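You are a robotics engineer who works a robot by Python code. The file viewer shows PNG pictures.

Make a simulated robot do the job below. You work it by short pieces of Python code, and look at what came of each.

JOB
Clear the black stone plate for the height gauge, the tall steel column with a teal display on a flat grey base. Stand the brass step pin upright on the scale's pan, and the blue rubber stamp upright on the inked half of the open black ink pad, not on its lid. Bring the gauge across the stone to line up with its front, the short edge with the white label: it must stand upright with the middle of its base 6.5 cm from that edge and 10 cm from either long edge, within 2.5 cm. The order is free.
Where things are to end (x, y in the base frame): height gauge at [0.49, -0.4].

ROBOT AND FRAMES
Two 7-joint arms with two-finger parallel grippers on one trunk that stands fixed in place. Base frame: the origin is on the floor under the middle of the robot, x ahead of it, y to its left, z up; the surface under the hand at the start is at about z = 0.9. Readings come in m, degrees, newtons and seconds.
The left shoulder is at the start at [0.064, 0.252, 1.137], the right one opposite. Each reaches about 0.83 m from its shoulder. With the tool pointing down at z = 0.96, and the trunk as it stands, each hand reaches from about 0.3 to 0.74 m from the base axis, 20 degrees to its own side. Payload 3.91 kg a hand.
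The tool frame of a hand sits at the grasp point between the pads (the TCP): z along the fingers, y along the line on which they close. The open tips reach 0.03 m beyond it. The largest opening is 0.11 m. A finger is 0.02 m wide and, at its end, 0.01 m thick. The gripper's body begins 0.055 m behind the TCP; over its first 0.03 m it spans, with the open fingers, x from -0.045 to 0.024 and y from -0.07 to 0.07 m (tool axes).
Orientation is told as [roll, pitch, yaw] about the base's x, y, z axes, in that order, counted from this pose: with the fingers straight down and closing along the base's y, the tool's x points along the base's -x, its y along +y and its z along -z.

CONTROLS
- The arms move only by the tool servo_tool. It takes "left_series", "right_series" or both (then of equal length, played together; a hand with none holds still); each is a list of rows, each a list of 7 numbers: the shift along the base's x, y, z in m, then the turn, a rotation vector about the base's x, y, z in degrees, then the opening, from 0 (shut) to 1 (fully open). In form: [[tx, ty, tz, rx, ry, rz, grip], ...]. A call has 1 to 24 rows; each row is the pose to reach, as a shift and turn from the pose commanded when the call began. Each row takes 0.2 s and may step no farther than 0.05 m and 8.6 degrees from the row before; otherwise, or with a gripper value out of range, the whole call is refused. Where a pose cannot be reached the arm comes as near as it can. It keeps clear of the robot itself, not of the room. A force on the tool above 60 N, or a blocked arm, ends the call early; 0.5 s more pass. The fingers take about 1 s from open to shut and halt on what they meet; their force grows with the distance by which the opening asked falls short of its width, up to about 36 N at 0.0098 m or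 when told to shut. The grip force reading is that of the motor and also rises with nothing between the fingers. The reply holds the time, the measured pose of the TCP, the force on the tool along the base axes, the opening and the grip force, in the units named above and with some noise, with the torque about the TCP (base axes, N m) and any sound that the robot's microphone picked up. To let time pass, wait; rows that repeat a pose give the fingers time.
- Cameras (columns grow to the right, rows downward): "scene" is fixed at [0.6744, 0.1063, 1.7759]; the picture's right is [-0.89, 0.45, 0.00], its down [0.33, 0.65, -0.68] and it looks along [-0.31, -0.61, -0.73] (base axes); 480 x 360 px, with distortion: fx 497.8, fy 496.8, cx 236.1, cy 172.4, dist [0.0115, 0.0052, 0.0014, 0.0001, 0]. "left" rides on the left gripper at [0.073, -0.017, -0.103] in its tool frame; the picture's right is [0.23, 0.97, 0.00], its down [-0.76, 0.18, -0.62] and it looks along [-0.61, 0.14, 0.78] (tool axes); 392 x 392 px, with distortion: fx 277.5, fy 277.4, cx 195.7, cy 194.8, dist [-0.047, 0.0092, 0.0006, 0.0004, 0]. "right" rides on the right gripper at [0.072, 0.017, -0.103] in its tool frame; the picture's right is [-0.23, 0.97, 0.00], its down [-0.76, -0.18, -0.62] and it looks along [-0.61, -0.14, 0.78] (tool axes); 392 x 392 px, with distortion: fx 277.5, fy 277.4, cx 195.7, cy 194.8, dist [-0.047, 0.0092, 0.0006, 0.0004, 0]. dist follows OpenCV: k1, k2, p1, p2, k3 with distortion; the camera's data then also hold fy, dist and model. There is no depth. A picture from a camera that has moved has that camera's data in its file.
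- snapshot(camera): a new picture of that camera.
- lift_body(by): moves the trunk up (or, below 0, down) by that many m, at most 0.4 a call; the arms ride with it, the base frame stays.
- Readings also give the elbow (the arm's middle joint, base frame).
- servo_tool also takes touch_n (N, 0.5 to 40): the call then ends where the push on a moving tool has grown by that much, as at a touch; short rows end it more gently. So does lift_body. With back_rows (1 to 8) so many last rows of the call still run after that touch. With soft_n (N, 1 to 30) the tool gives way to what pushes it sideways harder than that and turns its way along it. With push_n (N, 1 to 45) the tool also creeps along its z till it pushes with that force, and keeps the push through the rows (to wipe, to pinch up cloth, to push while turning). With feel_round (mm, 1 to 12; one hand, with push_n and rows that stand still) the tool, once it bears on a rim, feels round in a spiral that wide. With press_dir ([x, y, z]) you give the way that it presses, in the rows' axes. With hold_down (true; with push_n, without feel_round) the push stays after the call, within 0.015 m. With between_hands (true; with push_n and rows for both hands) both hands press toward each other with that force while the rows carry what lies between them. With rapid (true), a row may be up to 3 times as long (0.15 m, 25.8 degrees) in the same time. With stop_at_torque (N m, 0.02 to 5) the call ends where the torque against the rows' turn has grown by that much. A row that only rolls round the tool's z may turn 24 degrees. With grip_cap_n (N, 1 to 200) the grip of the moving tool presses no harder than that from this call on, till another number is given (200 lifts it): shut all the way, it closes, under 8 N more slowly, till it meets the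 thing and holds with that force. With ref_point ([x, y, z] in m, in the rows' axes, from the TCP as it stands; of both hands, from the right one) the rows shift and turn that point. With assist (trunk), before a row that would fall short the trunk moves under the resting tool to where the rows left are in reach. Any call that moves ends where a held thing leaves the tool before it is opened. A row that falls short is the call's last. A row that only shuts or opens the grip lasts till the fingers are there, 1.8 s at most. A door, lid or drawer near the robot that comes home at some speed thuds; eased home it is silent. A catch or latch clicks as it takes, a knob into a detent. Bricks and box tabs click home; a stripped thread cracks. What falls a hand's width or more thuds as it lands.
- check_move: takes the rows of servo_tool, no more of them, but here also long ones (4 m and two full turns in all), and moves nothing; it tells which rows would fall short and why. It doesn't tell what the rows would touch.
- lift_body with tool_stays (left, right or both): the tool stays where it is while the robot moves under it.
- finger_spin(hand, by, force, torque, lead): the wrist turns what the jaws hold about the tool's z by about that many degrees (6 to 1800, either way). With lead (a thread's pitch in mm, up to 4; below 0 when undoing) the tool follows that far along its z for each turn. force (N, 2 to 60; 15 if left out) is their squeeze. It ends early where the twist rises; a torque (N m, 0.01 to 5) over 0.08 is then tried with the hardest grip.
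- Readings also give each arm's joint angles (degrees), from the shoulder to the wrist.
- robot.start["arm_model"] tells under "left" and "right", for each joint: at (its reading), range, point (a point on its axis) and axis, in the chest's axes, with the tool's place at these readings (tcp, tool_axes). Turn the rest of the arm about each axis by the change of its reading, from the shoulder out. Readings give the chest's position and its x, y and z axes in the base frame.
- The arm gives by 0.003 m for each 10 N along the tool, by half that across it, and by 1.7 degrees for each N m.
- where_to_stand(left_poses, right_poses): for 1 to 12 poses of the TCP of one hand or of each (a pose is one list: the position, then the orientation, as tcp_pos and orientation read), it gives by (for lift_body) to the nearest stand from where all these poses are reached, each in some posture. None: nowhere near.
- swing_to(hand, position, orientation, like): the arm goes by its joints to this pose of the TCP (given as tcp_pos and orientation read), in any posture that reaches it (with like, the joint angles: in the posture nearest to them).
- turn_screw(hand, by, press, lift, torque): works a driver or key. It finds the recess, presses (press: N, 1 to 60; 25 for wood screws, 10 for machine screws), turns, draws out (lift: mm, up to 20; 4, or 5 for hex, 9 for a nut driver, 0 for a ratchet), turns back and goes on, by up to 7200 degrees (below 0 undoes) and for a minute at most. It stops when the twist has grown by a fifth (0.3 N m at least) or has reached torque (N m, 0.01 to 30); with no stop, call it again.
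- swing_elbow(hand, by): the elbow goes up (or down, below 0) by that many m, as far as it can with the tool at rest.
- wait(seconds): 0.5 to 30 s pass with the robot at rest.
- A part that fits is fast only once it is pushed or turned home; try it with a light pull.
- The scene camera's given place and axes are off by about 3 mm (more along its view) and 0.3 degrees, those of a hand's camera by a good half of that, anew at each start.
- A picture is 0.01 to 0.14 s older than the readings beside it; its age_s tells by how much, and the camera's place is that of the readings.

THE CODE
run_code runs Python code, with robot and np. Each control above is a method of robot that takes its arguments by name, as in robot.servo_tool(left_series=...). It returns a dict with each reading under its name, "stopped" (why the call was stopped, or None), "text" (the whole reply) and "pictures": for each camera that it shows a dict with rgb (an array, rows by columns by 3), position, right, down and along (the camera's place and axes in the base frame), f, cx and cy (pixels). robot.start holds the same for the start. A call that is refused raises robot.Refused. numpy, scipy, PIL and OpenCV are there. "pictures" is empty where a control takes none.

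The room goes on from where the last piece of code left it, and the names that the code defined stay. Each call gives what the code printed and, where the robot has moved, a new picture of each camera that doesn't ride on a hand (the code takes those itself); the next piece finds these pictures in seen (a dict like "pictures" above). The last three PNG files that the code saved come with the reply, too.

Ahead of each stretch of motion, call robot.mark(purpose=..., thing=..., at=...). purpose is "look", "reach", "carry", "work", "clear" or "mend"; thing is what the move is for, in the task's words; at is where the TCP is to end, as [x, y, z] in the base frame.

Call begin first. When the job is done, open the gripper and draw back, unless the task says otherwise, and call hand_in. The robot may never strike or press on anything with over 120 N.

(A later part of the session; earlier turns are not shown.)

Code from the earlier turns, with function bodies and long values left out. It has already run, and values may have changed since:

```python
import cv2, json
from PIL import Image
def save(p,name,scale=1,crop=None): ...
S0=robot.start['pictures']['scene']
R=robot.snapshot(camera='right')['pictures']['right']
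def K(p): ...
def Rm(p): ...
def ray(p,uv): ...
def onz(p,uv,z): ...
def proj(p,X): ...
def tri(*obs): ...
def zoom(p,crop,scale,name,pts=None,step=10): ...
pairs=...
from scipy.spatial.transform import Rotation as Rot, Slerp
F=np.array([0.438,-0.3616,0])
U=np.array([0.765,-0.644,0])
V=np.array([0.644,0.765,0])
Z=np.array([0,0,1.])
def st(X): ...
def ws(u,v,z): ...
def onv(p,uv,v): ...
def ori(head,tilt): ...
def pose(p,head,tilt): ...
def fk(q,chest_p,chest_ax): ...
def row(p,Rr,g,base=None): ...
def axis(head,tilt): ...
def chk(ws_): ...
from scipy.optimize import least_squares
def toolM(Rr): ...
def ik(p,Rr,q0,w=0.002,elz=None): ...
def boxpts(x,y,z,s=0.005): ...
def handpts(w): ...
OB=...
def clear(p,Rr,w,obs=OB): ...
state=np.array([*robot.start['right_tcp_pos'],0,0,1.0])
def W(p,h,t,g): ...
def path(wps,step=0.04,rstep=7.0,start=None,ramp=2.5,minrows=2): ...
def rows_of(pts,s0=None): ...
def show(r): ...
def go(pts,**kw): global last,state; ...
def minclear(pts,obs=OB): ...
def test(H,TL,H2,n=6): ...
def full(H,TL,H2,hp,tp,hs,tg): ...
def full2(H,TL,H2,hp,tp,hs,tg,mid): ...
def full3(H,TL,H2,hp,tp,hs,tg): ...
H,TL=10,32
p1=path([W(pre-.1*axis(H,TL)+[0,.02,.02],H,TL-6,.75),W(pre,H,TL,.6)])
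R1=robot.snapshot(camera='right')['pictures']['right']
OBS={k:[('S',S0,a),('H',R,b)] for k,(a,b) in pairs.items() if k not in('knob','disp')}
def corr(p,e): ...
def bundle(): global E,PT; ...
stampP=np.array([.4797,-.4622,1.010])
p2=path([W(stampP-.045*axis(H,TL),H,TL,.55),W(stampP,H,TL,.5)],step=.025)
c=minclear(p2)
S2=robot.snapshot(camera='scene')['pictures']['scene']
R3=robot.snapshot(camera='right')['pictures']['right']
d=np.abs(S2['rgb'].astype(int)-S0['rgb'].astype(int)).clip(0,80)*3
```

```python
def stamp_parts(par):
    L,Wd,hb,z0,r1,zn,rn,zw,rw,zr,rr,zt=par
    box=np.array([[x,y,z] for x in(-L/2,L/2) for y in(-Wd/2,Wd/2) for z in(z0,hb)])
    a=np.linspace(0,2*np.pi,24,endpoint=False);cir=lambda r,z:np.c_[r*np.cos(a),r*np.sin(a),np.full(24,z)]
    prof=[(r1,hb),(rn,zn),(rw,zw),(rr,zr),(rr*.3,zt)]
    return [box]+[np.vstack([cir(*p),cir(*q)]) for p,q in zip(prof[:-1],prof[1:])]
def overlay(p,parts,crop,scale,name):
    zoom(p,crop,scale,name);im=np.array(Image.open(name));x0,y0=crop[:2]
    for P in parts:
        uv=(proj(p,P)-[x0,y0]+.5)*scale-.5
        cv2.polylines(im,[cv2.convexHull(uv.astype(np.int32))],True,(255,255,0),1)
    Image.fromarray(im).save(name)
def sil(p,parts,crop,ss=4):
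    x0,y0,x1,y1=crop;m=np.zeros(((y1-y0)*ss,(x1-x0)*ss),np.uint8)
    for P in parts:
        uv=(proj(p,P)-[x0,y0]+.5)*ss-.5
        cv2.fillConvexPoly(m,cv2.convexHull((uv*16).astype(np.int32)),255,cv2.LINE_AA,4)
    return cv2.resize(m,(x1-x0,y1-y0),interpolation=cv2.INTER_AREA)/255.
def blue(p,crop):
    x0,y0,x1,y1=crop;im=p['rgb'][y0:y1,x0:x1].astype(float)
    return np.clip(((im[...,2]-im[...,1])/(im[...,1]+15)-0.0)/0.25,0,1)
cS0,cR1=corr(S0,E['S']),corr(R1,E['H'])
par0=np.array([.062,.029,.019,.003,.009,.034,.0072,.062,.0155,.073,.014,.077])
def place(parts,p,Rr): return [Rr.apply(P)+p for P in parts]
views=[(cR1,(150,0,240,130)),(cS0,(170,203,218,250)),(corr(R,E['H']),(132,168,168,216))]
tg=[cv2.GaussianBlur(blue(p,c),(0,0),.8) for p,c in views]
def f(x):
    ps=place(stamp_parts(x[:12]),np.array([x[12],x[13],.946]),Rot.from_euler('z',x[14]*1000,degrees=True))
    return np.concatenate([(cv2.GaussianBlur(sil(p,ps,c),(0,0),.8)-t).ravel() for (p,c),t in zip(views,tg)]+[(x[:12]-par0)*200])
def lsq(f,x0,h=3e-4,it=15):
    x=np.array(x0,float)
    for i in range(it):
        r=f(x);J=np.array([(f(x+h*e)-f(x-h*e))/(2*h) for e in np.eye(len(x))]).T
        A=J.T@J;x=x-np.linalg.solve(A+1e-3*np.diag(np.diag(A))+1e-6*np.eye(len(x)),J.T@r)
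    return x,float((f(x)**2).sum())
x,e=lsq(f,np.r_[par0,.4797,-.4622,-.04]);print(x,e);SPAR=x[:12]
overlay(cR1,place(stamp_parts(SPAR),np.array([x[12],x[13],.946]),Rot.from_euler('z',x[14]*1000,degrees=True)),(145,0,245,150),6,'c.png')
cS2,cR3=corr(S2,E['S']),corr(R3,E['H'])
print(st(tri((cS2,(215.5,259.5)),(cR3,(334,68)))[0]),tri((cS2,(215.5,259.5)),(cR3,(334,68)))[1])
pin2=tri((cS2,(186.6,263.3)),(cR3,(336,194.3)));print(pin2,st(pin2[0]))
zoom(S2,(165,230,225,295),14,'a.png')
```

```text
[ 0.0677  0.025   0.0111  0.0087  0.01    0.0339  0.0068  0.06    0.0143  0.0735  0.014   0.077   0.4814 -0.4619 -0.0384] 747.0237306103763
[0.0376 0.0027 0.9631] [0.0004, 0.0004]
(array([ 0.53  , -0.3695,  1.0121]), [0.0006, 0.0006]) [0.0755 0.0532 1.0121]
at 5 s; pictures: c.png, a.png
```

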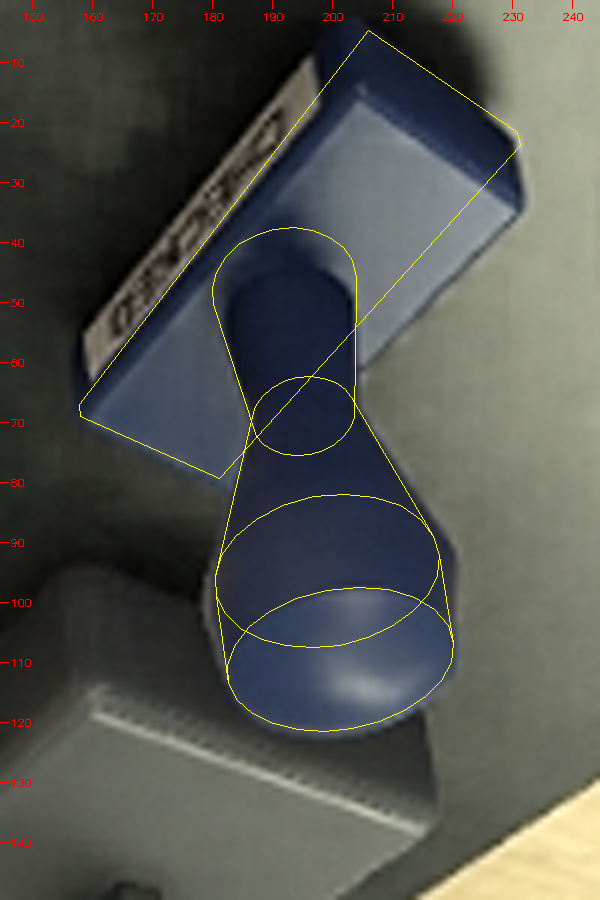

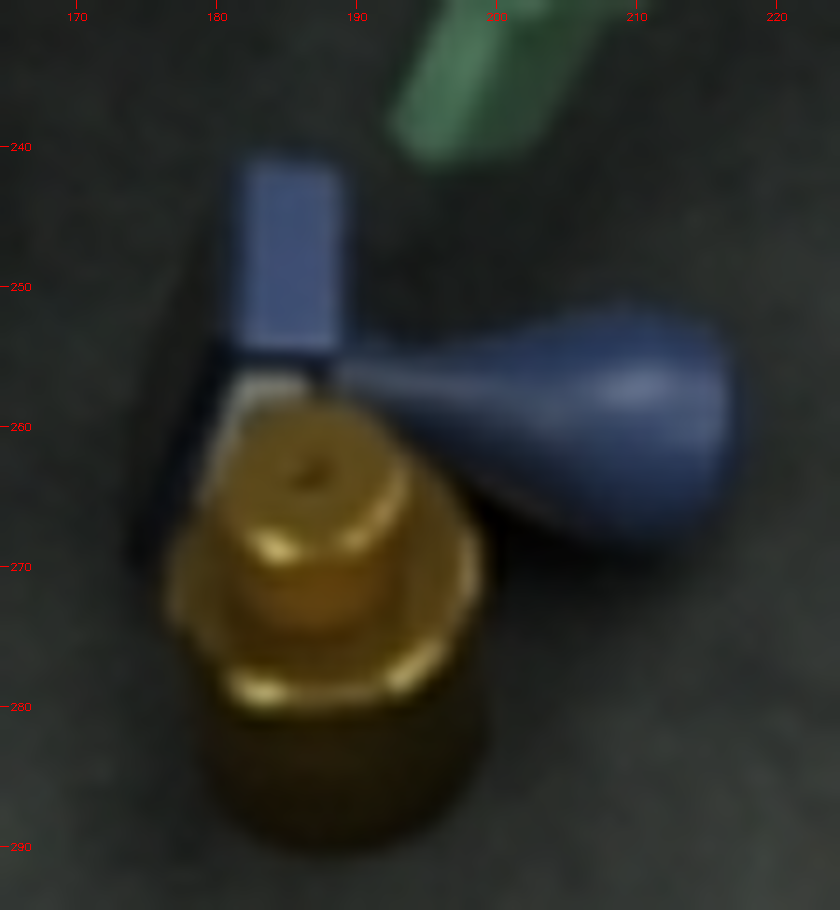

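```python
SPAR=np.array([.062,.029,.019,.004,.0085,.034,.0072,.061,.0155,.073,.014,.0765])
overlay(cR1,place(stamp_parts(SPAR),np.array([.4797,-.4622,.946]),Rot.from_euler('z',-40,degrees=True)),(145,0,245,150),6,'c.png')
# local: z = base->knob, x = long axis (now up), y = z cross x
def Rst(yaw,dip,roll=0):
    zl=np.array([-np.cos(np.radians(yaw))*np.cos(np.radians(dip)),-np.sin(np.radians(yaw))*np.cos(np.radians(dip)),-np.sin(np.radians(dip))])
    xl=Z-zl*(zl@Z);xl/=np.linalg.norm(xl);yl=np.cross(zl,xl)
    return Rot.from_matrix(np.c_[xl,yl,zl])*Rot.from_euler('z',roll,degrees=True)
print(Rst(-40,15).as_matrix(), V)
def f(x):
    Rr=Rst(*x[3:]*1000);P=lambda *a:Rr.apply(a)+x[:3];r=[]
    for loc,uv in [((.031,-.0145,.004),(182,241)),((.031,-.0145,.019),(189.2,241.4)),((.031,.0145,.019),(189,254.8)),((.031,.0145,.004),(181.3,254.5)),((0,0,.0765),(216,259.5))]:
        r+=list(proj(cS2,P(*loc))[0]-uv)
    r+=list((proj(cR3,P(0,0,.0755))[0]-(334,68))/1.5)
    r+=list((proj(cR3,P(-.031,-.0145,.019))[0]-(245,116))/6)
    r.append((P(0,0,.061)[2]-.0155-.946)*500);r.append((P(-.031,0,.019)[2]-.946)*500)
    return np.array(r)
s=least_squares(f,np.r_[ws(.11,0,.98),-.04,.015,0],x_scale=.001);print(s.x,s.fun.round(1));xs=s.x
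SR=Rst(*xs[3:]*1000);Sp=xs[:3];print('base',st(Sp),'knob',st(SR.apply([0,0,.061])+Sp))
ps=place(stamp_parts(SPAR),Sp,SR)
overlay(cS2,ps,(165,230,225,295),12,'a.png');overlay(cR3,ps,(200,30,392,230),4,'b.png')
```

```text
[[-0.1983  0.6428 -0.7399]
 [ 0.1664  0.766   0.6209]
 [ 0.9659  0.     -0.2588]] [0.644 0.765 0.   ]
[ 0.5366 -0.4117  0.9816 -0.023   0.0154  0.0002] [-0.7  0.   0.   0.4  0.3  0.1 -0.2 -0.4 -0.5  0.8 -0.1 -0.7 -0.4 -0.7  2.   0.4]
base [0.1077 0.0252 0.9816] knob [0.0515 0.0079 0.9655]
at 5 s; pictures: c.png, a.png, b.png
```

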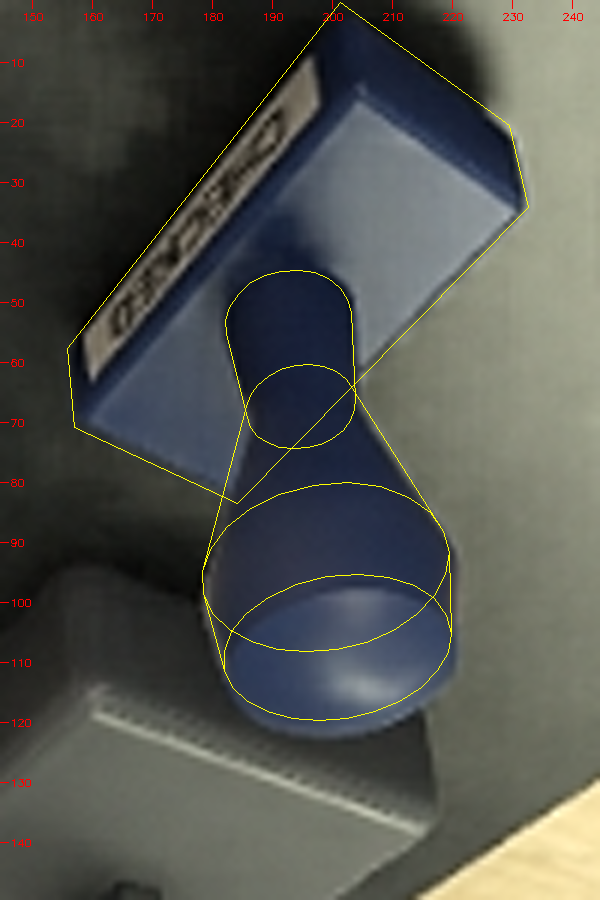

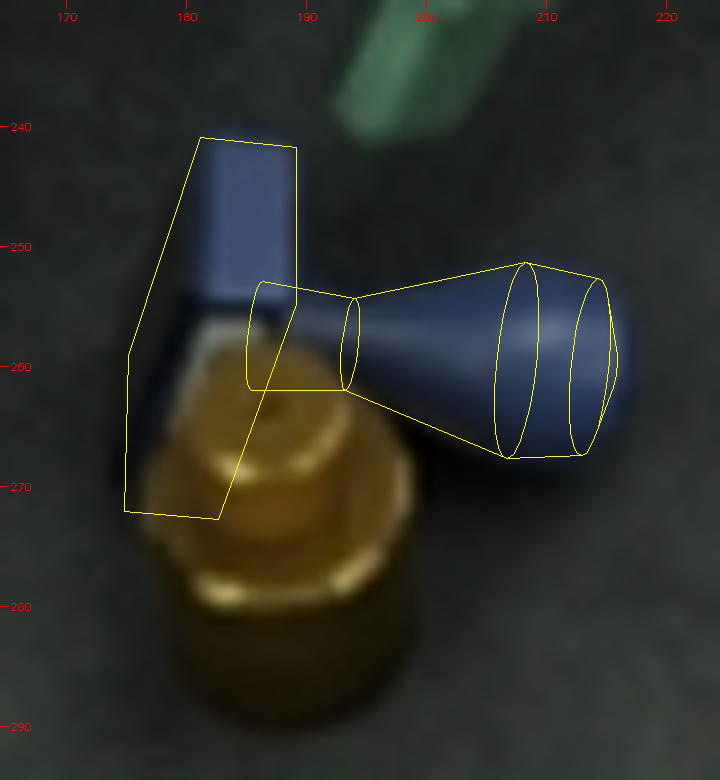

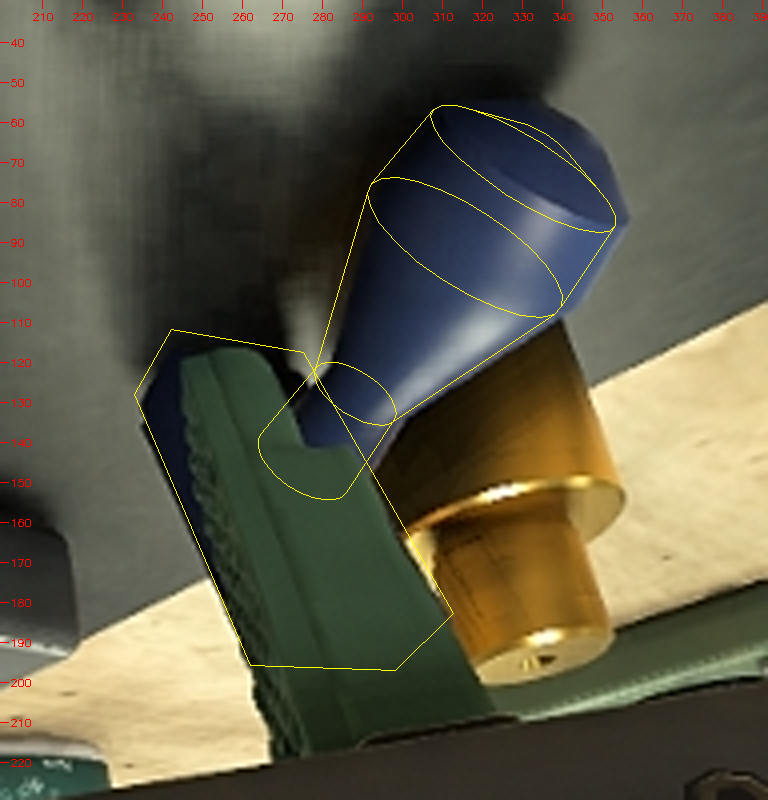

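```python
def pin_parts(rb=.019,hb=.043,rt=.0115,ht=.065):
    a=np.linspace(0,2*np.pi,32,endpoint=False);cir=lambda r,z:np.c_[r*np.cos(a),r*np.sin(a),np.full(32,z)]
    return [np.vstack([cir(rb,0),cir(rb,hb)]),np.vstack([cir(rt,hb),cir(rt,ht)])]
pinB=np.array([.530,-.3695,.946])
overlay(cR3,[P+pinB for P in pin_parts()],(270,90,380,220),6,'a.png')
overlay(cR1,[P+[.5289,-.3723,.946] for P in pin_parts()],(245,45,325,145),7,'b.png')
def fingers(w,s=.003):
    o=[]
    for z0,z1,th in ((.012,.03,.011),(-.02,.012,.018),(-.055,-.02,.024)):
        b=boxpts((-.01,.01),(w/2,w/2+th),(z0,z1),s);o+=[b,b*[1,-1,1]]
    return np.vstack(o)
from scipy.spatial import cKDTree
def stamp_cloud():
    L,Wd,hb,z0,r1,zn,rn,zw,rw,zr,rr,zt=SPAR
    o=[boxpts((-L/2,L/2),(-Wd/2,Wd/2),(0,hb),.002)]
    a=np.linspace(0,2*np.pi,40,endpoint=False)
    for z in np.arange(hb,zt+.002,.0015):
        r=np.interp(z,[hb,zn,zw,zr+.001,zt+.002],[r1,rn,rw,rr,.004]);o.append(np.c_[r*np.cos(a),r*np.sin(a),np.full(40,z)])
    return np.vstack(o)
SC=stamp_cloud();stT=cKDTree(SR.apply(SC)+Sp)
def pin_cloud():
    a=np.linspace(0,2*np.pi,60,endpoint=False);o=[]
    for z in np.arange(0,.0651,.002):
        r=.019 if z<.043 else .0115;o.append(np.c_[r*np.cos(a),r*np.sin(a),np.full(60,z)])
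    return np.vstack(o)
PC=pin_cloud();pinT=cKDTree(PC+pinB)
print('gap pin-stamp',stT.query(PC+pinB)[0].min())
def fclear(p,Rr,w,tree): return round(float(tree.query(fingers(w)@toolM(Rr).T+p)[0].min()),4)
for h in (-70,-85,-100,-115):
  for t in (15,25,35):
    out=[]
    for nm,c,d,w in (('top',pinB+[0,0,.055],.019,.05),('body',pinB+[0,0,.03],.019,.062)):
        p=c-d*axis(h,t);cl=clear(p,ori(h,t),w)
        out.append((nm,fclear(p,ori(h,t),w,stT),cl['scriber']))
    print(h,t,out)
```

```text
gap pin-stamp 0.0029282507899615483
-70 15 [('top', 0.0083, 0.012), ('body', 0.0004, 0.012)]
-70 25 [('top', 0.0078, 0.027), ('body', 0.0006, 0.027)]
-70 35 [('top', 0.0066, 0.042), ('body', 0.0006, 0.042)]
-85 15 [('top', 0.014, 0.02), ('body', 0.0003, 0.02)]
-85 25 [('top', 0.0139, 0.035), ('body', 0.0005, 0.035)]
-85 35 [('top', 0.0133, 0.05), ('body', 0.0004, 0.05)]
-100 15 [('top', 0.0169, 0.025), ('body', 0.0008, 0.025)]
-100 25 [('top', 0.0163, 0.04), ('body', 0.0006, 0.04)]
-100 35 [('top', 0.0161, 0.055), ('body', 0.001, 0.055)]
-115 15 [('top', 0.0097, 0.026), ('body', 0.0092, 0.026)]
-115 25 [('top', 0.009, 0.041), ('body', 0.0084, 0.041)]
-115 35 [('top', 0.0088, 0.056), ('body', 0.0082, 0.056)]
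at 5 s; pictures: a.png, b.png
```

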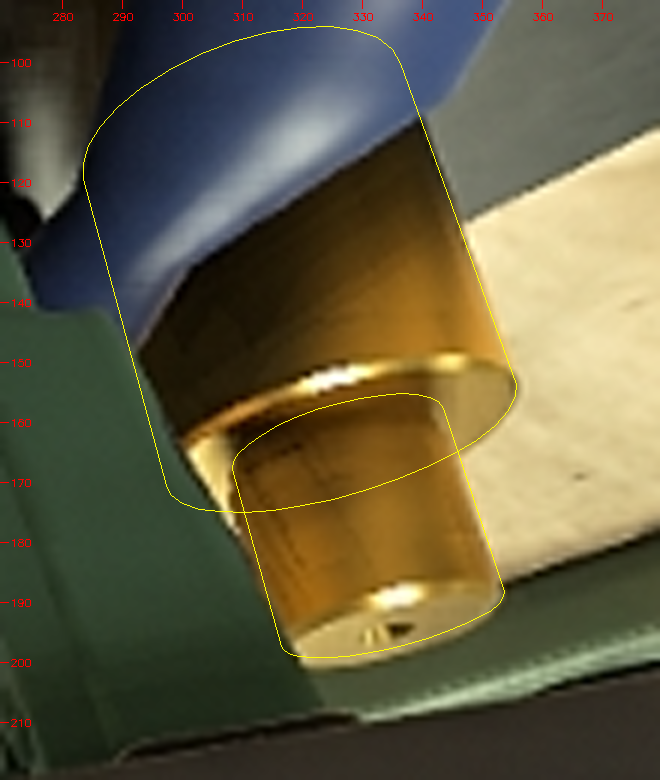

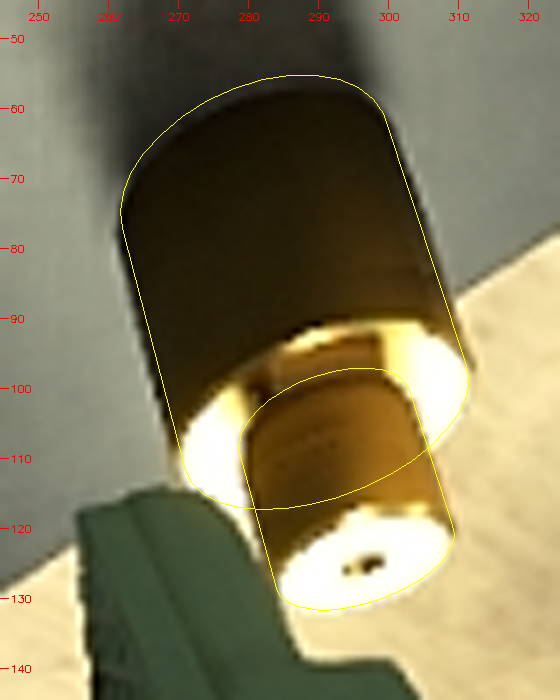

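```python
HP,TP=-88,22
pinG=pinB+[0,0,.0555]-.0235*axis(HP,TP);print(pinG,(fingers(.03)@toolM(ori(HP,TP)).T+pinG)[:,2].min())
def report(pts,trees):
    print(len(pts),minclear(pts),{k:min(fclear(w[:3],ori(w[3],w[4]),w[5]*.11,t) for w in pts) for k,t in trees.items()})
p3=path([W(state[:3]-.045*axis(10,32),8,32,.5),W(ws(.02,-.03,1.085),-35,25,.5),W(ws(.045,.055,1.095),-75,22,.5),W(pinG-.05*axis(HP,TP),HP,TP,.5)],step=.03,rstep=7.5)
report(p3,{'stamp':stT,'pin':pinT})
print(robot.check_move(right_series=rows_of(p3))['text'])
fin=[W(pinG,HP,TP,.5),W(pinG-.05*axis(HP,TP),HP,TP,.5),W(ws(0,.0,1.09),-70,TP,.5),W(ws(.03,-.15,1.08),-60,TP,.5),W([.467,-.73,1.02],-55,TP,.5),W([.467,-.73,.995],-55,TP,.5)]
print(robot.check_move(right_series=rows_of(p3[1::2]+[p3[-1]]+fin))['text'])
```

```text
[ 0.5297 -0.3607  1.0233] 0.9917272390111569
17 {'scriber': 0.023, 'head': 0.059, 'col': 0.083, 'base': 0.03, 'stone': 0.037} {'stamp': 0.0152, 'pin': 0.0378}
every row is in reach
every row is in reach
at 5 s; pictures: scene
```

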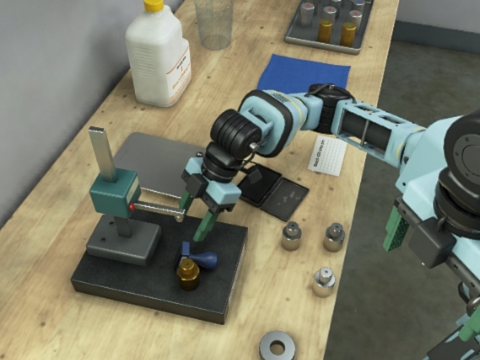

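```python
print([clear(w[:3],ori(w[3],w[4]),.055)['scriber'] for w in p3])
robot.mark(purpose='reach',thing='brass step pin',at=[float(x) for x in pinG])
go(p3)
R4=robot.snapshot(camera='right')['pictures']['right'];cR4=corr(R4,E['H'])
overlay(cR4,[P+pinB for P in pin_parts()]+place(stamp_parts(SPAR),Sp,SR),(0,0,392,280),3,'a.png')
zoom(R4,(110,10,310,210),5,'b.png')
```

```text
[0.023, 0.033, 0.04, 0.037, 0.037, 0.04, 0.044, 0.048, 0.051, 0.05, 0.047, 0.049, 0.047, 0.047, 0.05, 0.054, 0.055]
stopped None | t 9.2 | right_tcp_pos [0.5294, -0.3415, 1.0699] | right_orientation [0.2, -22.2, -88.0] | right_wrist_force [0.1, 1.0, -0.1] | right_moment [-0.01, 0.02, 0.01] | right_grip_width 0.0556 | right_grip_force 0.0 | right_joint angles [-20.4, 141.3, 46.5, 95.2, -75.8, 89.8, -49.8] | right_elbow [0.281, -0.4445, 1.3073] | chest position [0.0461, 0.0002, 1.1448] |
at 9 s; pictures: scene, a.png, b.png
```

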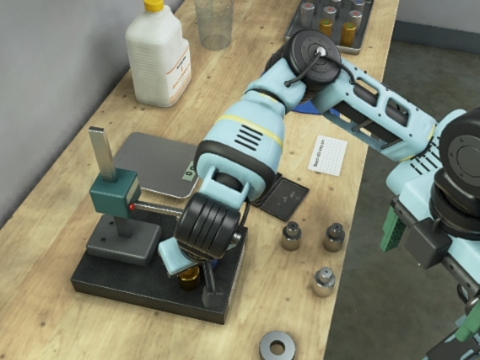

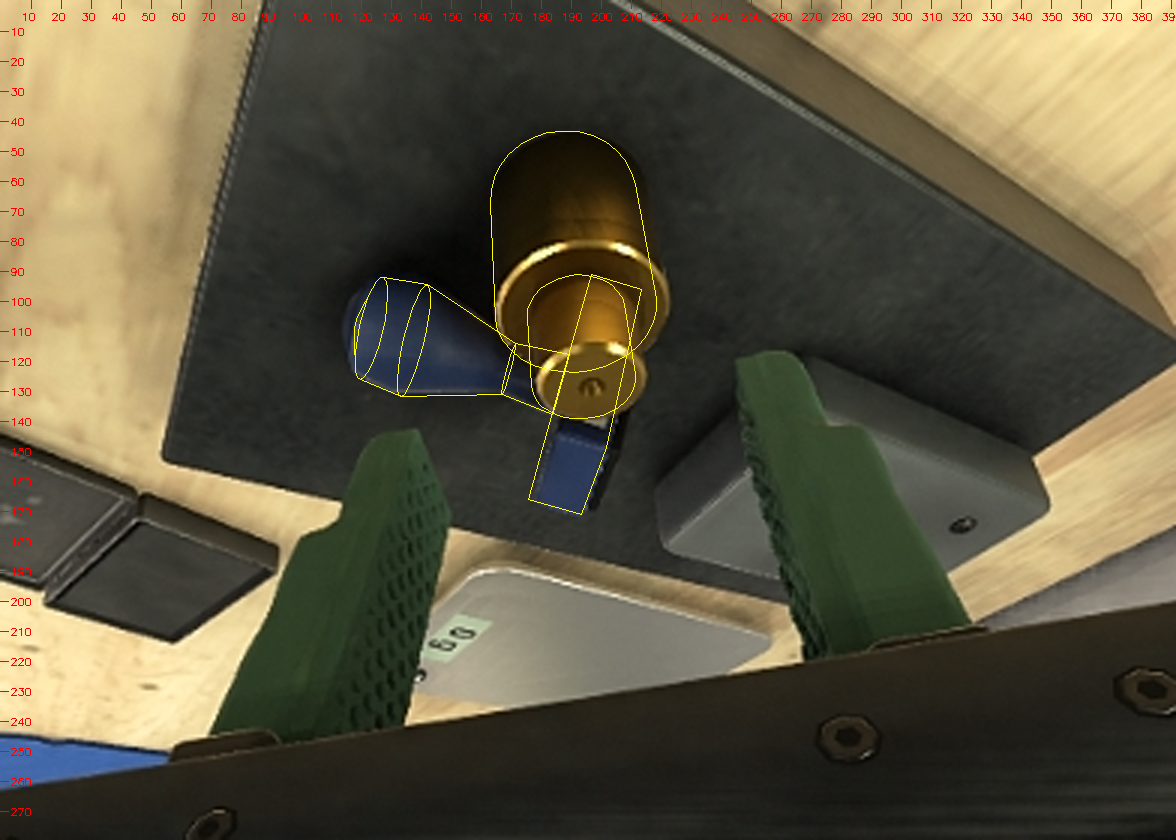

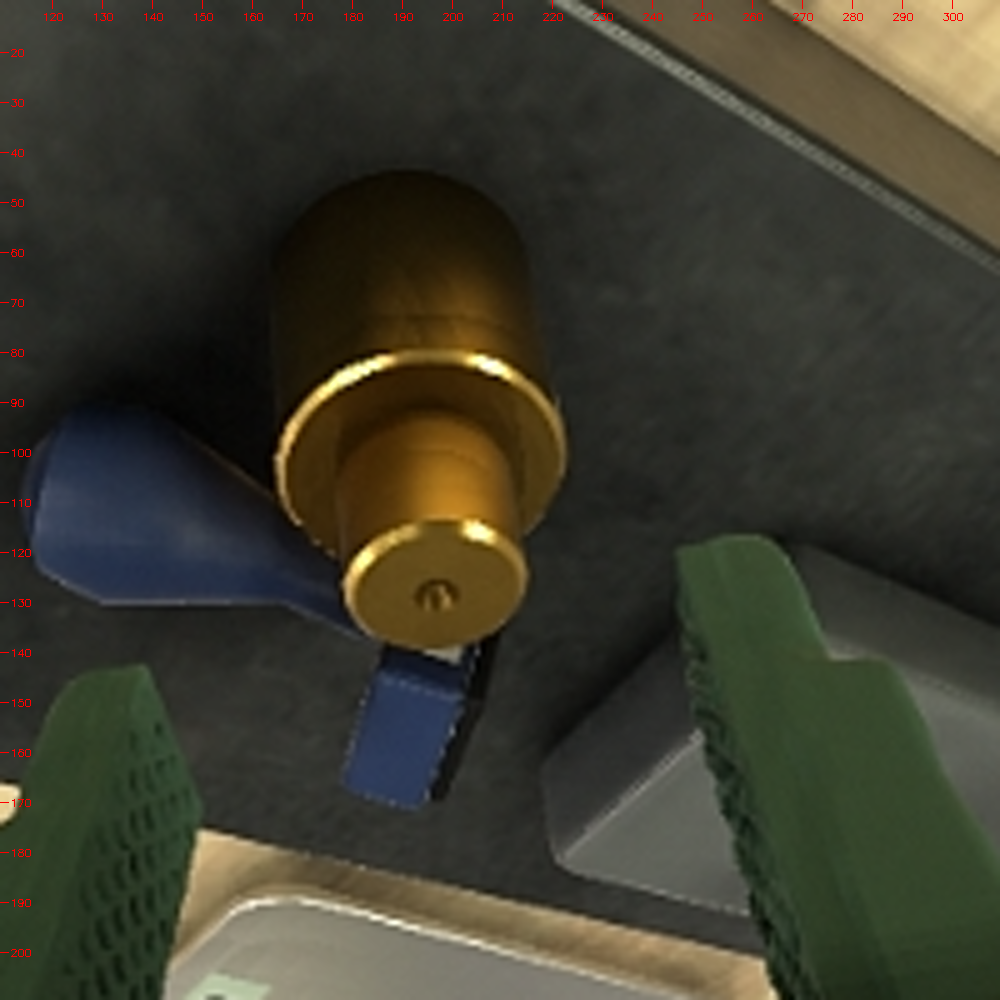

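```python
pt=tri((cS2,(186.6,263.3)),(cR3,(336,194.3)),(cR4,(196.7,128.8)));print(pt,onz(cR4,(196.7,128.5),1.011))
pinB=np.array([*onz(cR4,(196.7,128.0),1.011)[:2],.946]);print(pinB)
pinG=pinB+[0,0,.0555]-.0235*axis(HP,TP)
p4=path([W(pinG,HP,TP,.47)],step=.015,ramp=1.5)
go(p4,touch_n=5)
R5=robot.snapshot(camera='right')['pictures']['right'];cR5=corr(R5,E['H'])
overlay(cR5,[P+pinB for P in pin_parts()],(0,0,392,280),3,'a.png')
err=np.abs(proj(cR5,pinB+[0,0,.065])[0]);print(err)
```

```text
(array([ 0.5307, -0.3694,  1.0122]), [0.0006, 0.0009, 0.0008]) [ 0.5314 -0.3707  1.011 ]
[ 0.5315 -0.3702  0.946 ]
stopped None | t 11.6 | right_tcp_pos [0.5303, -0.3607, 1.0224] | right_orientation [0.1, -22.3, -88.0] | right_wrist_force [0.8, -0.7, 0.3] | right_moment [-0.03, -0.02, 0.03] | right_grip_width 0.0519 | right_grip_force 0.1 | right_joint angles [-24.8, 138.5, 45.0, 97.0, -80.7, 85.7, -48.7] | right_elbow [0.2797, -0.4597, 1.2818] | chest position [0.0453, 0.0001, 1.1444] | 
[196.6113 173.9721]
at 12 s; pictures: scene, a.png
```

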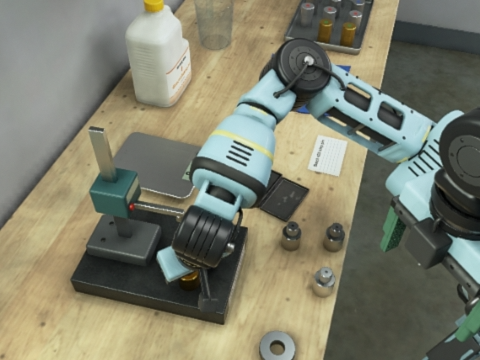

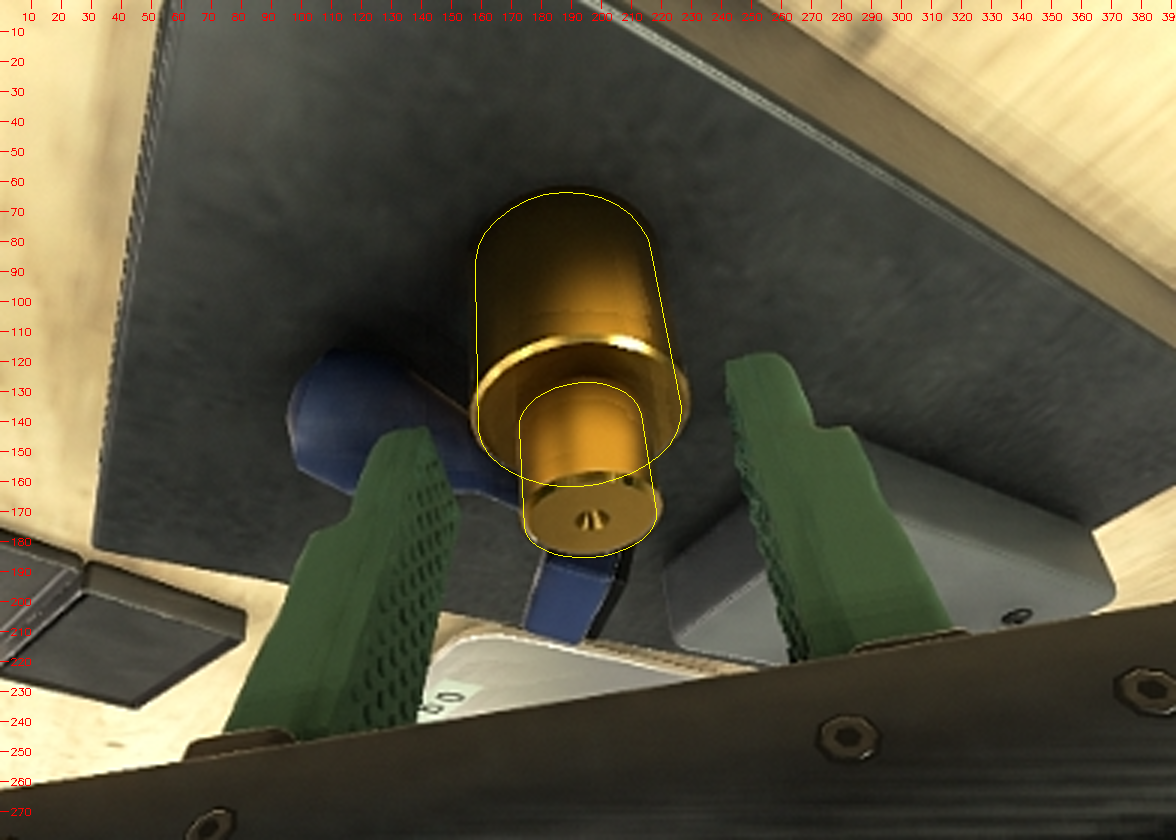

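```python
s=state.copy();s[5]=0
go([s])
cR=corr(R,E['H'])
zs=.917
print('scene',[st(onz(cS0,uv,zs)) for uv in [(133,130),(212.5,149.5),(187,199.5),(140,188),(114,156)]])
print('R4',[st(onz(cR4,uv,zs)) for uv in [(162,187),(263,212),(250,221),(146,203)]])
print('R',[st(onz(cR,uv,zs)) for uv in [(25,141),(8,205),(72,161)]])
print('disp',st(tri((cS0,(191,170.6)),(cR4,(152,212.5)))[0]),st(PT['btn']))
# top view of the start picture on the scale's plane
def topview(p,z,ur,vr,res=.0005):
    uu,vv=np.meshgrid(np.arange(ur[1],ur[0],-res),np.arange(vr[1],vr[0],-res),indexing='ij')
    X=F+uu[...,None]*U+vv[...,None]*V+z*Z
    m=proj(p,X.reshape(-1,3)).reshape(*uu.shape,2).astype(np.float32)
    im=cv2.remap(np.ascontiguousarray(p['rgb']),m[...,0],m[...,1],cv2.INTER_CUBIC)
    for u in np.arange(np.ceil(ur[0]/.05)*.05,ur[1],.05):
        y=int((ur[1]-u)/res);cv2.line(im,(0,y),(12,y),(255,0,0));cv2.putText(im,'%.2f'%u,(14,y+4),0,.4,(255,0,0))
    for v in np.arange(np.ceil(vr[0]/.05)*.05,vr[1],.05):
        x=int((vr[1]-v)/res);cv2.line(im,(x,0),(x,12),(255,0,0));cv2.putText(im,'%.2f'%v,(x-15,24),0,.4,(255,0,0))
    return im
Image.fromarray(np.hstack([topview(cS0,zs,(-.15,.42),(-.42,-.1)),topview(cR4,zs,(-.15,.42),(-.42,-.1))])).save('a.png')
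```

```text
stopped None | t 12.3 | right_tcp_pos [0.5305, -0.3606, 1.0227] | right_orientation [0.0, -22.3, -87.9] | right_wrist_force [0.8, -0.2, 0.7] | right_moment [0.04, 0.04, 0.0] | right_grip_width 0.0233 | right_grip_force 36.6 | right_joint angles [-24.8, 138.5, 45.1, 96.9, -80.6, 85.7, -48.8] | right_elbow [0.2838, -0.4587, 1.284] | chest position [0.0454, 0.0002, 1.1444] | 
scene [array([ 0.3518, -0.355 ,  0.917 ]), array([ 0.1351, -0.3328,  0.917 ]), array([ 0.149 , -0.1644,  0.917 ]), array([ 0.2638, -0.1726,  0.917 ]), array([ 0.3623, -0.2558,  0.917 ])]
R4 [array([ 0.1503, -0.1639,  0.917 ]), array([ 0.3679, -0.1767,  0.917 ]), array([ 0.3709, -0.2198,  0.917 ]), array([ 0.1462, -0.2208,  0.917 ])]
R [array([ 0.1357, -0.3329,  0.917 ]), array([ 0.3533, -0.3534,  0.917 ]), array([ 0.1405, -0.2292,  0.917 ])]
disp [ 0.1674 -0.2511  0.9173] [ 0.162  -0.3079  0.9178]
at 12 s; pictures: scene, a.png
```

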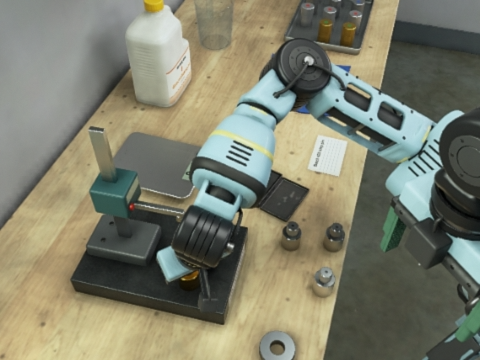

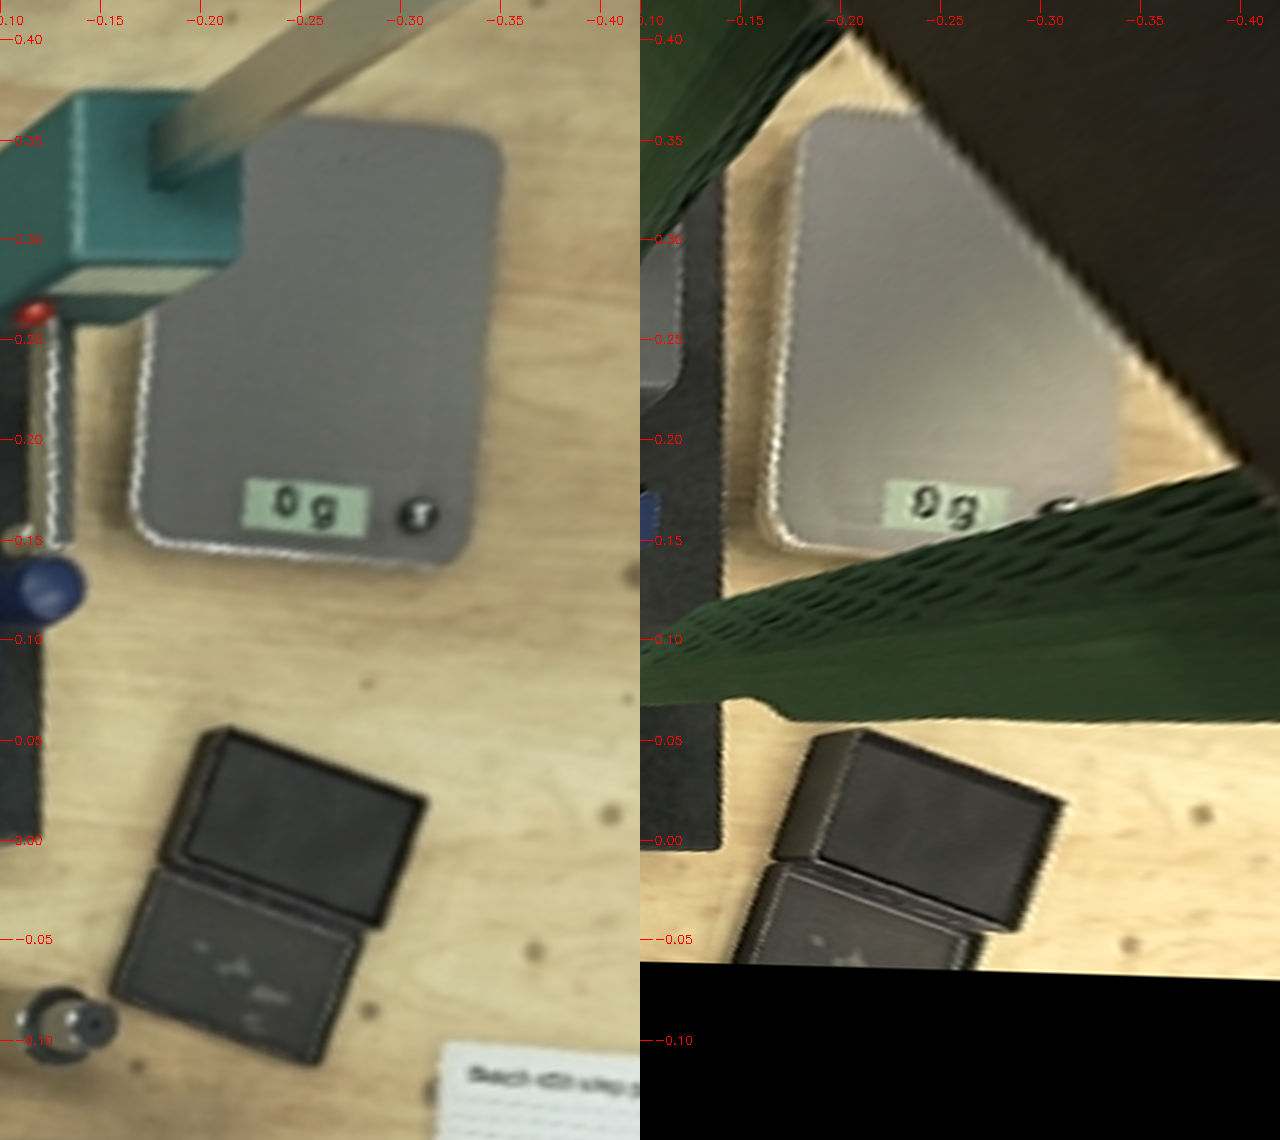

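```python
pinLoc=toolM(ori(HP,TP)).T@(pinB-pinG)
def tcp_for(B,h,t=TP,loc=None): return np.array(B)-toolM(ori(h,t))@(pinLoc if loc is None else loc)
HS=-58
scB=ws(.262,-.260,.917)
scT=tcp_for(scB,HS);print(scB,scT)
p5=path([W(pinG-.04*axis(HP,TP),HP,TP,0),W(ws(.02,.04,1.092),-80,TP,0),W(ws(.005,-.07,1.095),-68,TP,0),W(ws(.11,-.21,1.07),-60,TP,0),W(scT+.012*Z,HS,TP,0)],step=.032)
print(len(p5),minclear(p5))
print([round(stT.query(PC+w[:3]+toolM(ori(w[3],w[4]))@pinLoc)[0].min(),3) for w in p5])
print(np.array(p5)[:,:4])
ck=robot.check_move(right_series=rows_of(p5+[W(scT-.004*Z,HS,TP,0)]))['text'];print(ck)
if 'every row' in ck:
    robot.mark(purpose='carry',thing='brass step pin',at=[float(x) for x in scT])
    go(p5)
    R6=robot.snapshot(camera='right')['pictures']['right'];cR6=corr(R6,E['H'])
    overlay(cR6,[P+scB+.012*Z for P in pin_parts()],(0,0,392,280),3,'a.png')
```

```text
[ 0.471  -0.7292  0.917 ] [ 0.4663 -0.7218  0.9943]
21 {'scriber': 0.034, 'head': 0.073, 'col': 0.112, 'base': 0.074, 'stone': 0.05}
[np.float64(0.004), np.float64(0.012), np.float64(0.015), np.float64(0.021), np.float64(0.038), np.float64(0.041), np.float64(0.05), np.float64(0.065), np.float64(0.08), np.float64(0.098), np.float64(0.119), np.float64(0.142), np.float64(0.166), np.float64(0.192), np.float64(0.217), np.float64(0.237), np.float64(0.253), np.float64(0.266), np.float64(0.279), np.float64(0.288), np.float64(0.289)]
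[[  0.5312  -0.3598   1.0267 -88.    ]
 [  0.531   -0.3514   1.0447 -88.    ]
 [  0.5239  -0.3453   1.0717 -86.9711]
 [  0.4977  -0.3441   1.0871 -82.8648]
 [  0.468   -0.3457   1.0927 -78.4126]
 [  0.441   -0.3598   1.0939 -74.8833]
 [  0.4183  -0.3802   1.0946 -71.9103]
 [  0.4009  -0.4053   1.0949 -69.1783]
 [  0.3947  -0.435    1.0945 -66.7317]
 [  0.3919  -0.4654   1.0921 -64.8542]
 [  0.3898  -0.4957   1.0883 -63.3321]
 [  0.3884  -0.5259   1.0836 -62.0624]
 [  0.3874  -0.5559   1.0781 -61.0064]
 [  0.3869  -0.5858   1.0717 -60.1665]
 [  0.3896  -0.6152   1.0637 -59.5207]
 [  0.3998  -0.642    1.0534 -58.965 ]
 [  0.4147  -0.666    1.0418 -58.529 ]
 [  0.4323  -0.6877   1.0294 -58.2199]
 [  0.4512  -0.7074   1.0166 -58.0435]
 [  0.4639  -0.7195   1.0079 -58.0011]
 [  0.4663  -0.7218   1.0063 -58.    ]]
every row is in reach
stopped None | t 17.4 | right_tcp_pos [0.4664, -0.7206, 1.0042] | right_orientation [0.2, -21.9, -58.3] | right_wrist_force [0.1, 1.0, -5.4] | right_moment [0.03, -0.01, -0.07] | right_grip_width 0.0233 | right_grip_force 35.8 | right_joint angles [-8.2, 101.6, 30.3, 73.3, -96.0, 73.1, -129.5] | right_elbow [0.1319, -0.5746, 1.1885] | chest position [0.0455, -0.0002, 1.1448] |
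at 17 s; pictures: scene, a.png
```

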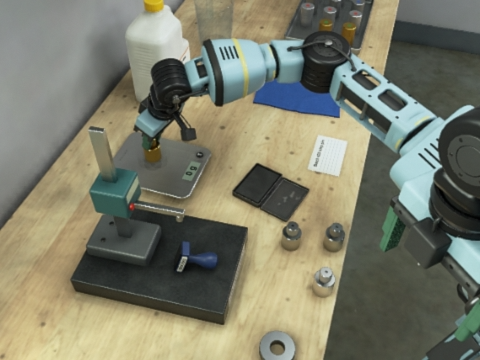

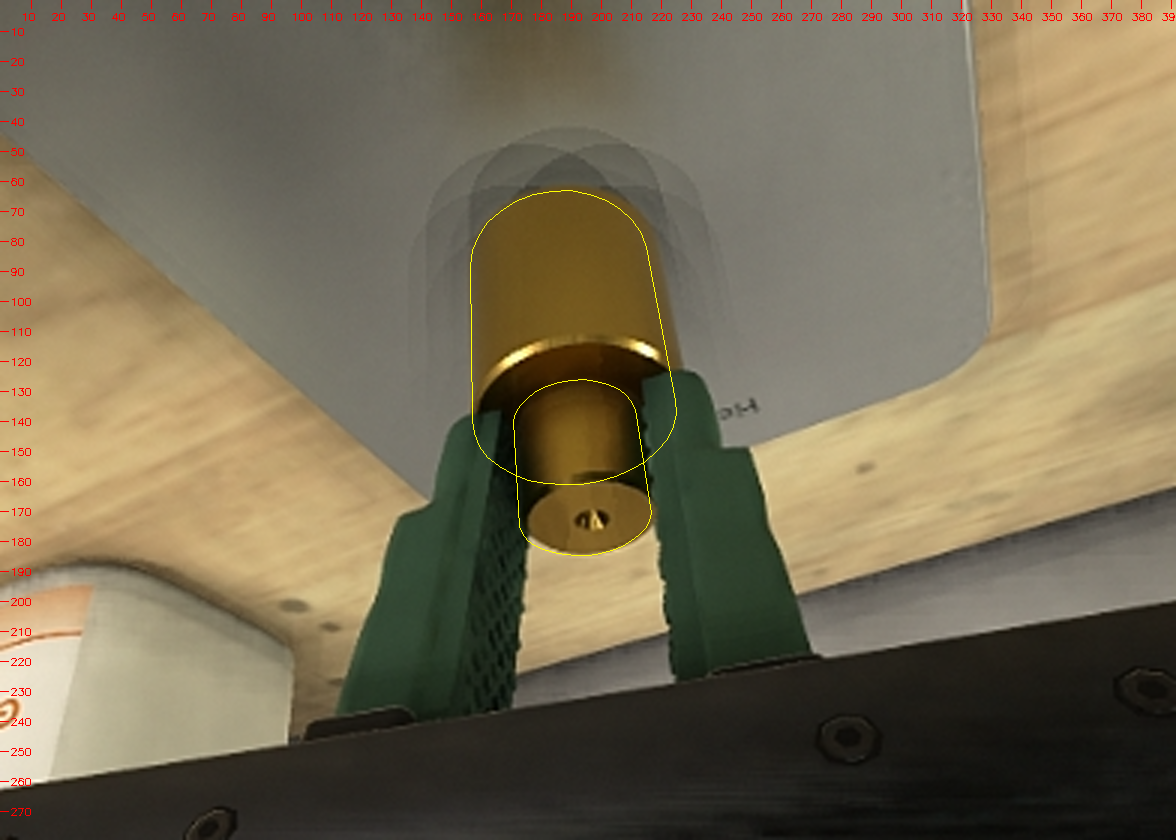

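```python
S3=seen['scene']
pts=[W(scT+dz*Z,HS,TP,0) for dz in (.008,.004,.001,-.001,-.003,-.005)]
go(pts,touch_n=5)
S4=robot.snapshot(camera='scene')['pictures']['scene'];cS4=corr(S4,E['S'])
zoom(S4,(120,115,220,205),9,'a.png')
overlay(cS4,place(stamp_parts(SPAR),Sp,SR),(165,230,225,285),14,'b.png')
```

```text
stopped None | t 19.0 | right_tcp_pos [0.4667, -0.7207, 0.9907] | right_orientation [0.2, -21.9, -58.3] | right_wrist_force [0.2, 0.2, -4.4] | right_moment [0.04, 0.05, -0.01] | right_grip_width 0.0233 | right_grip_force 36.4 | right_joint angles [-9.5, 101.3, 29.5, 73.7, -96.1, 71.0, -128.8] | right_elbow [0.1325, -0.5743, 1.1821] | chest position [0.0453, -0.0001, 1.1448] |
at 19 s; pictures: scene, a.png, b.png
```

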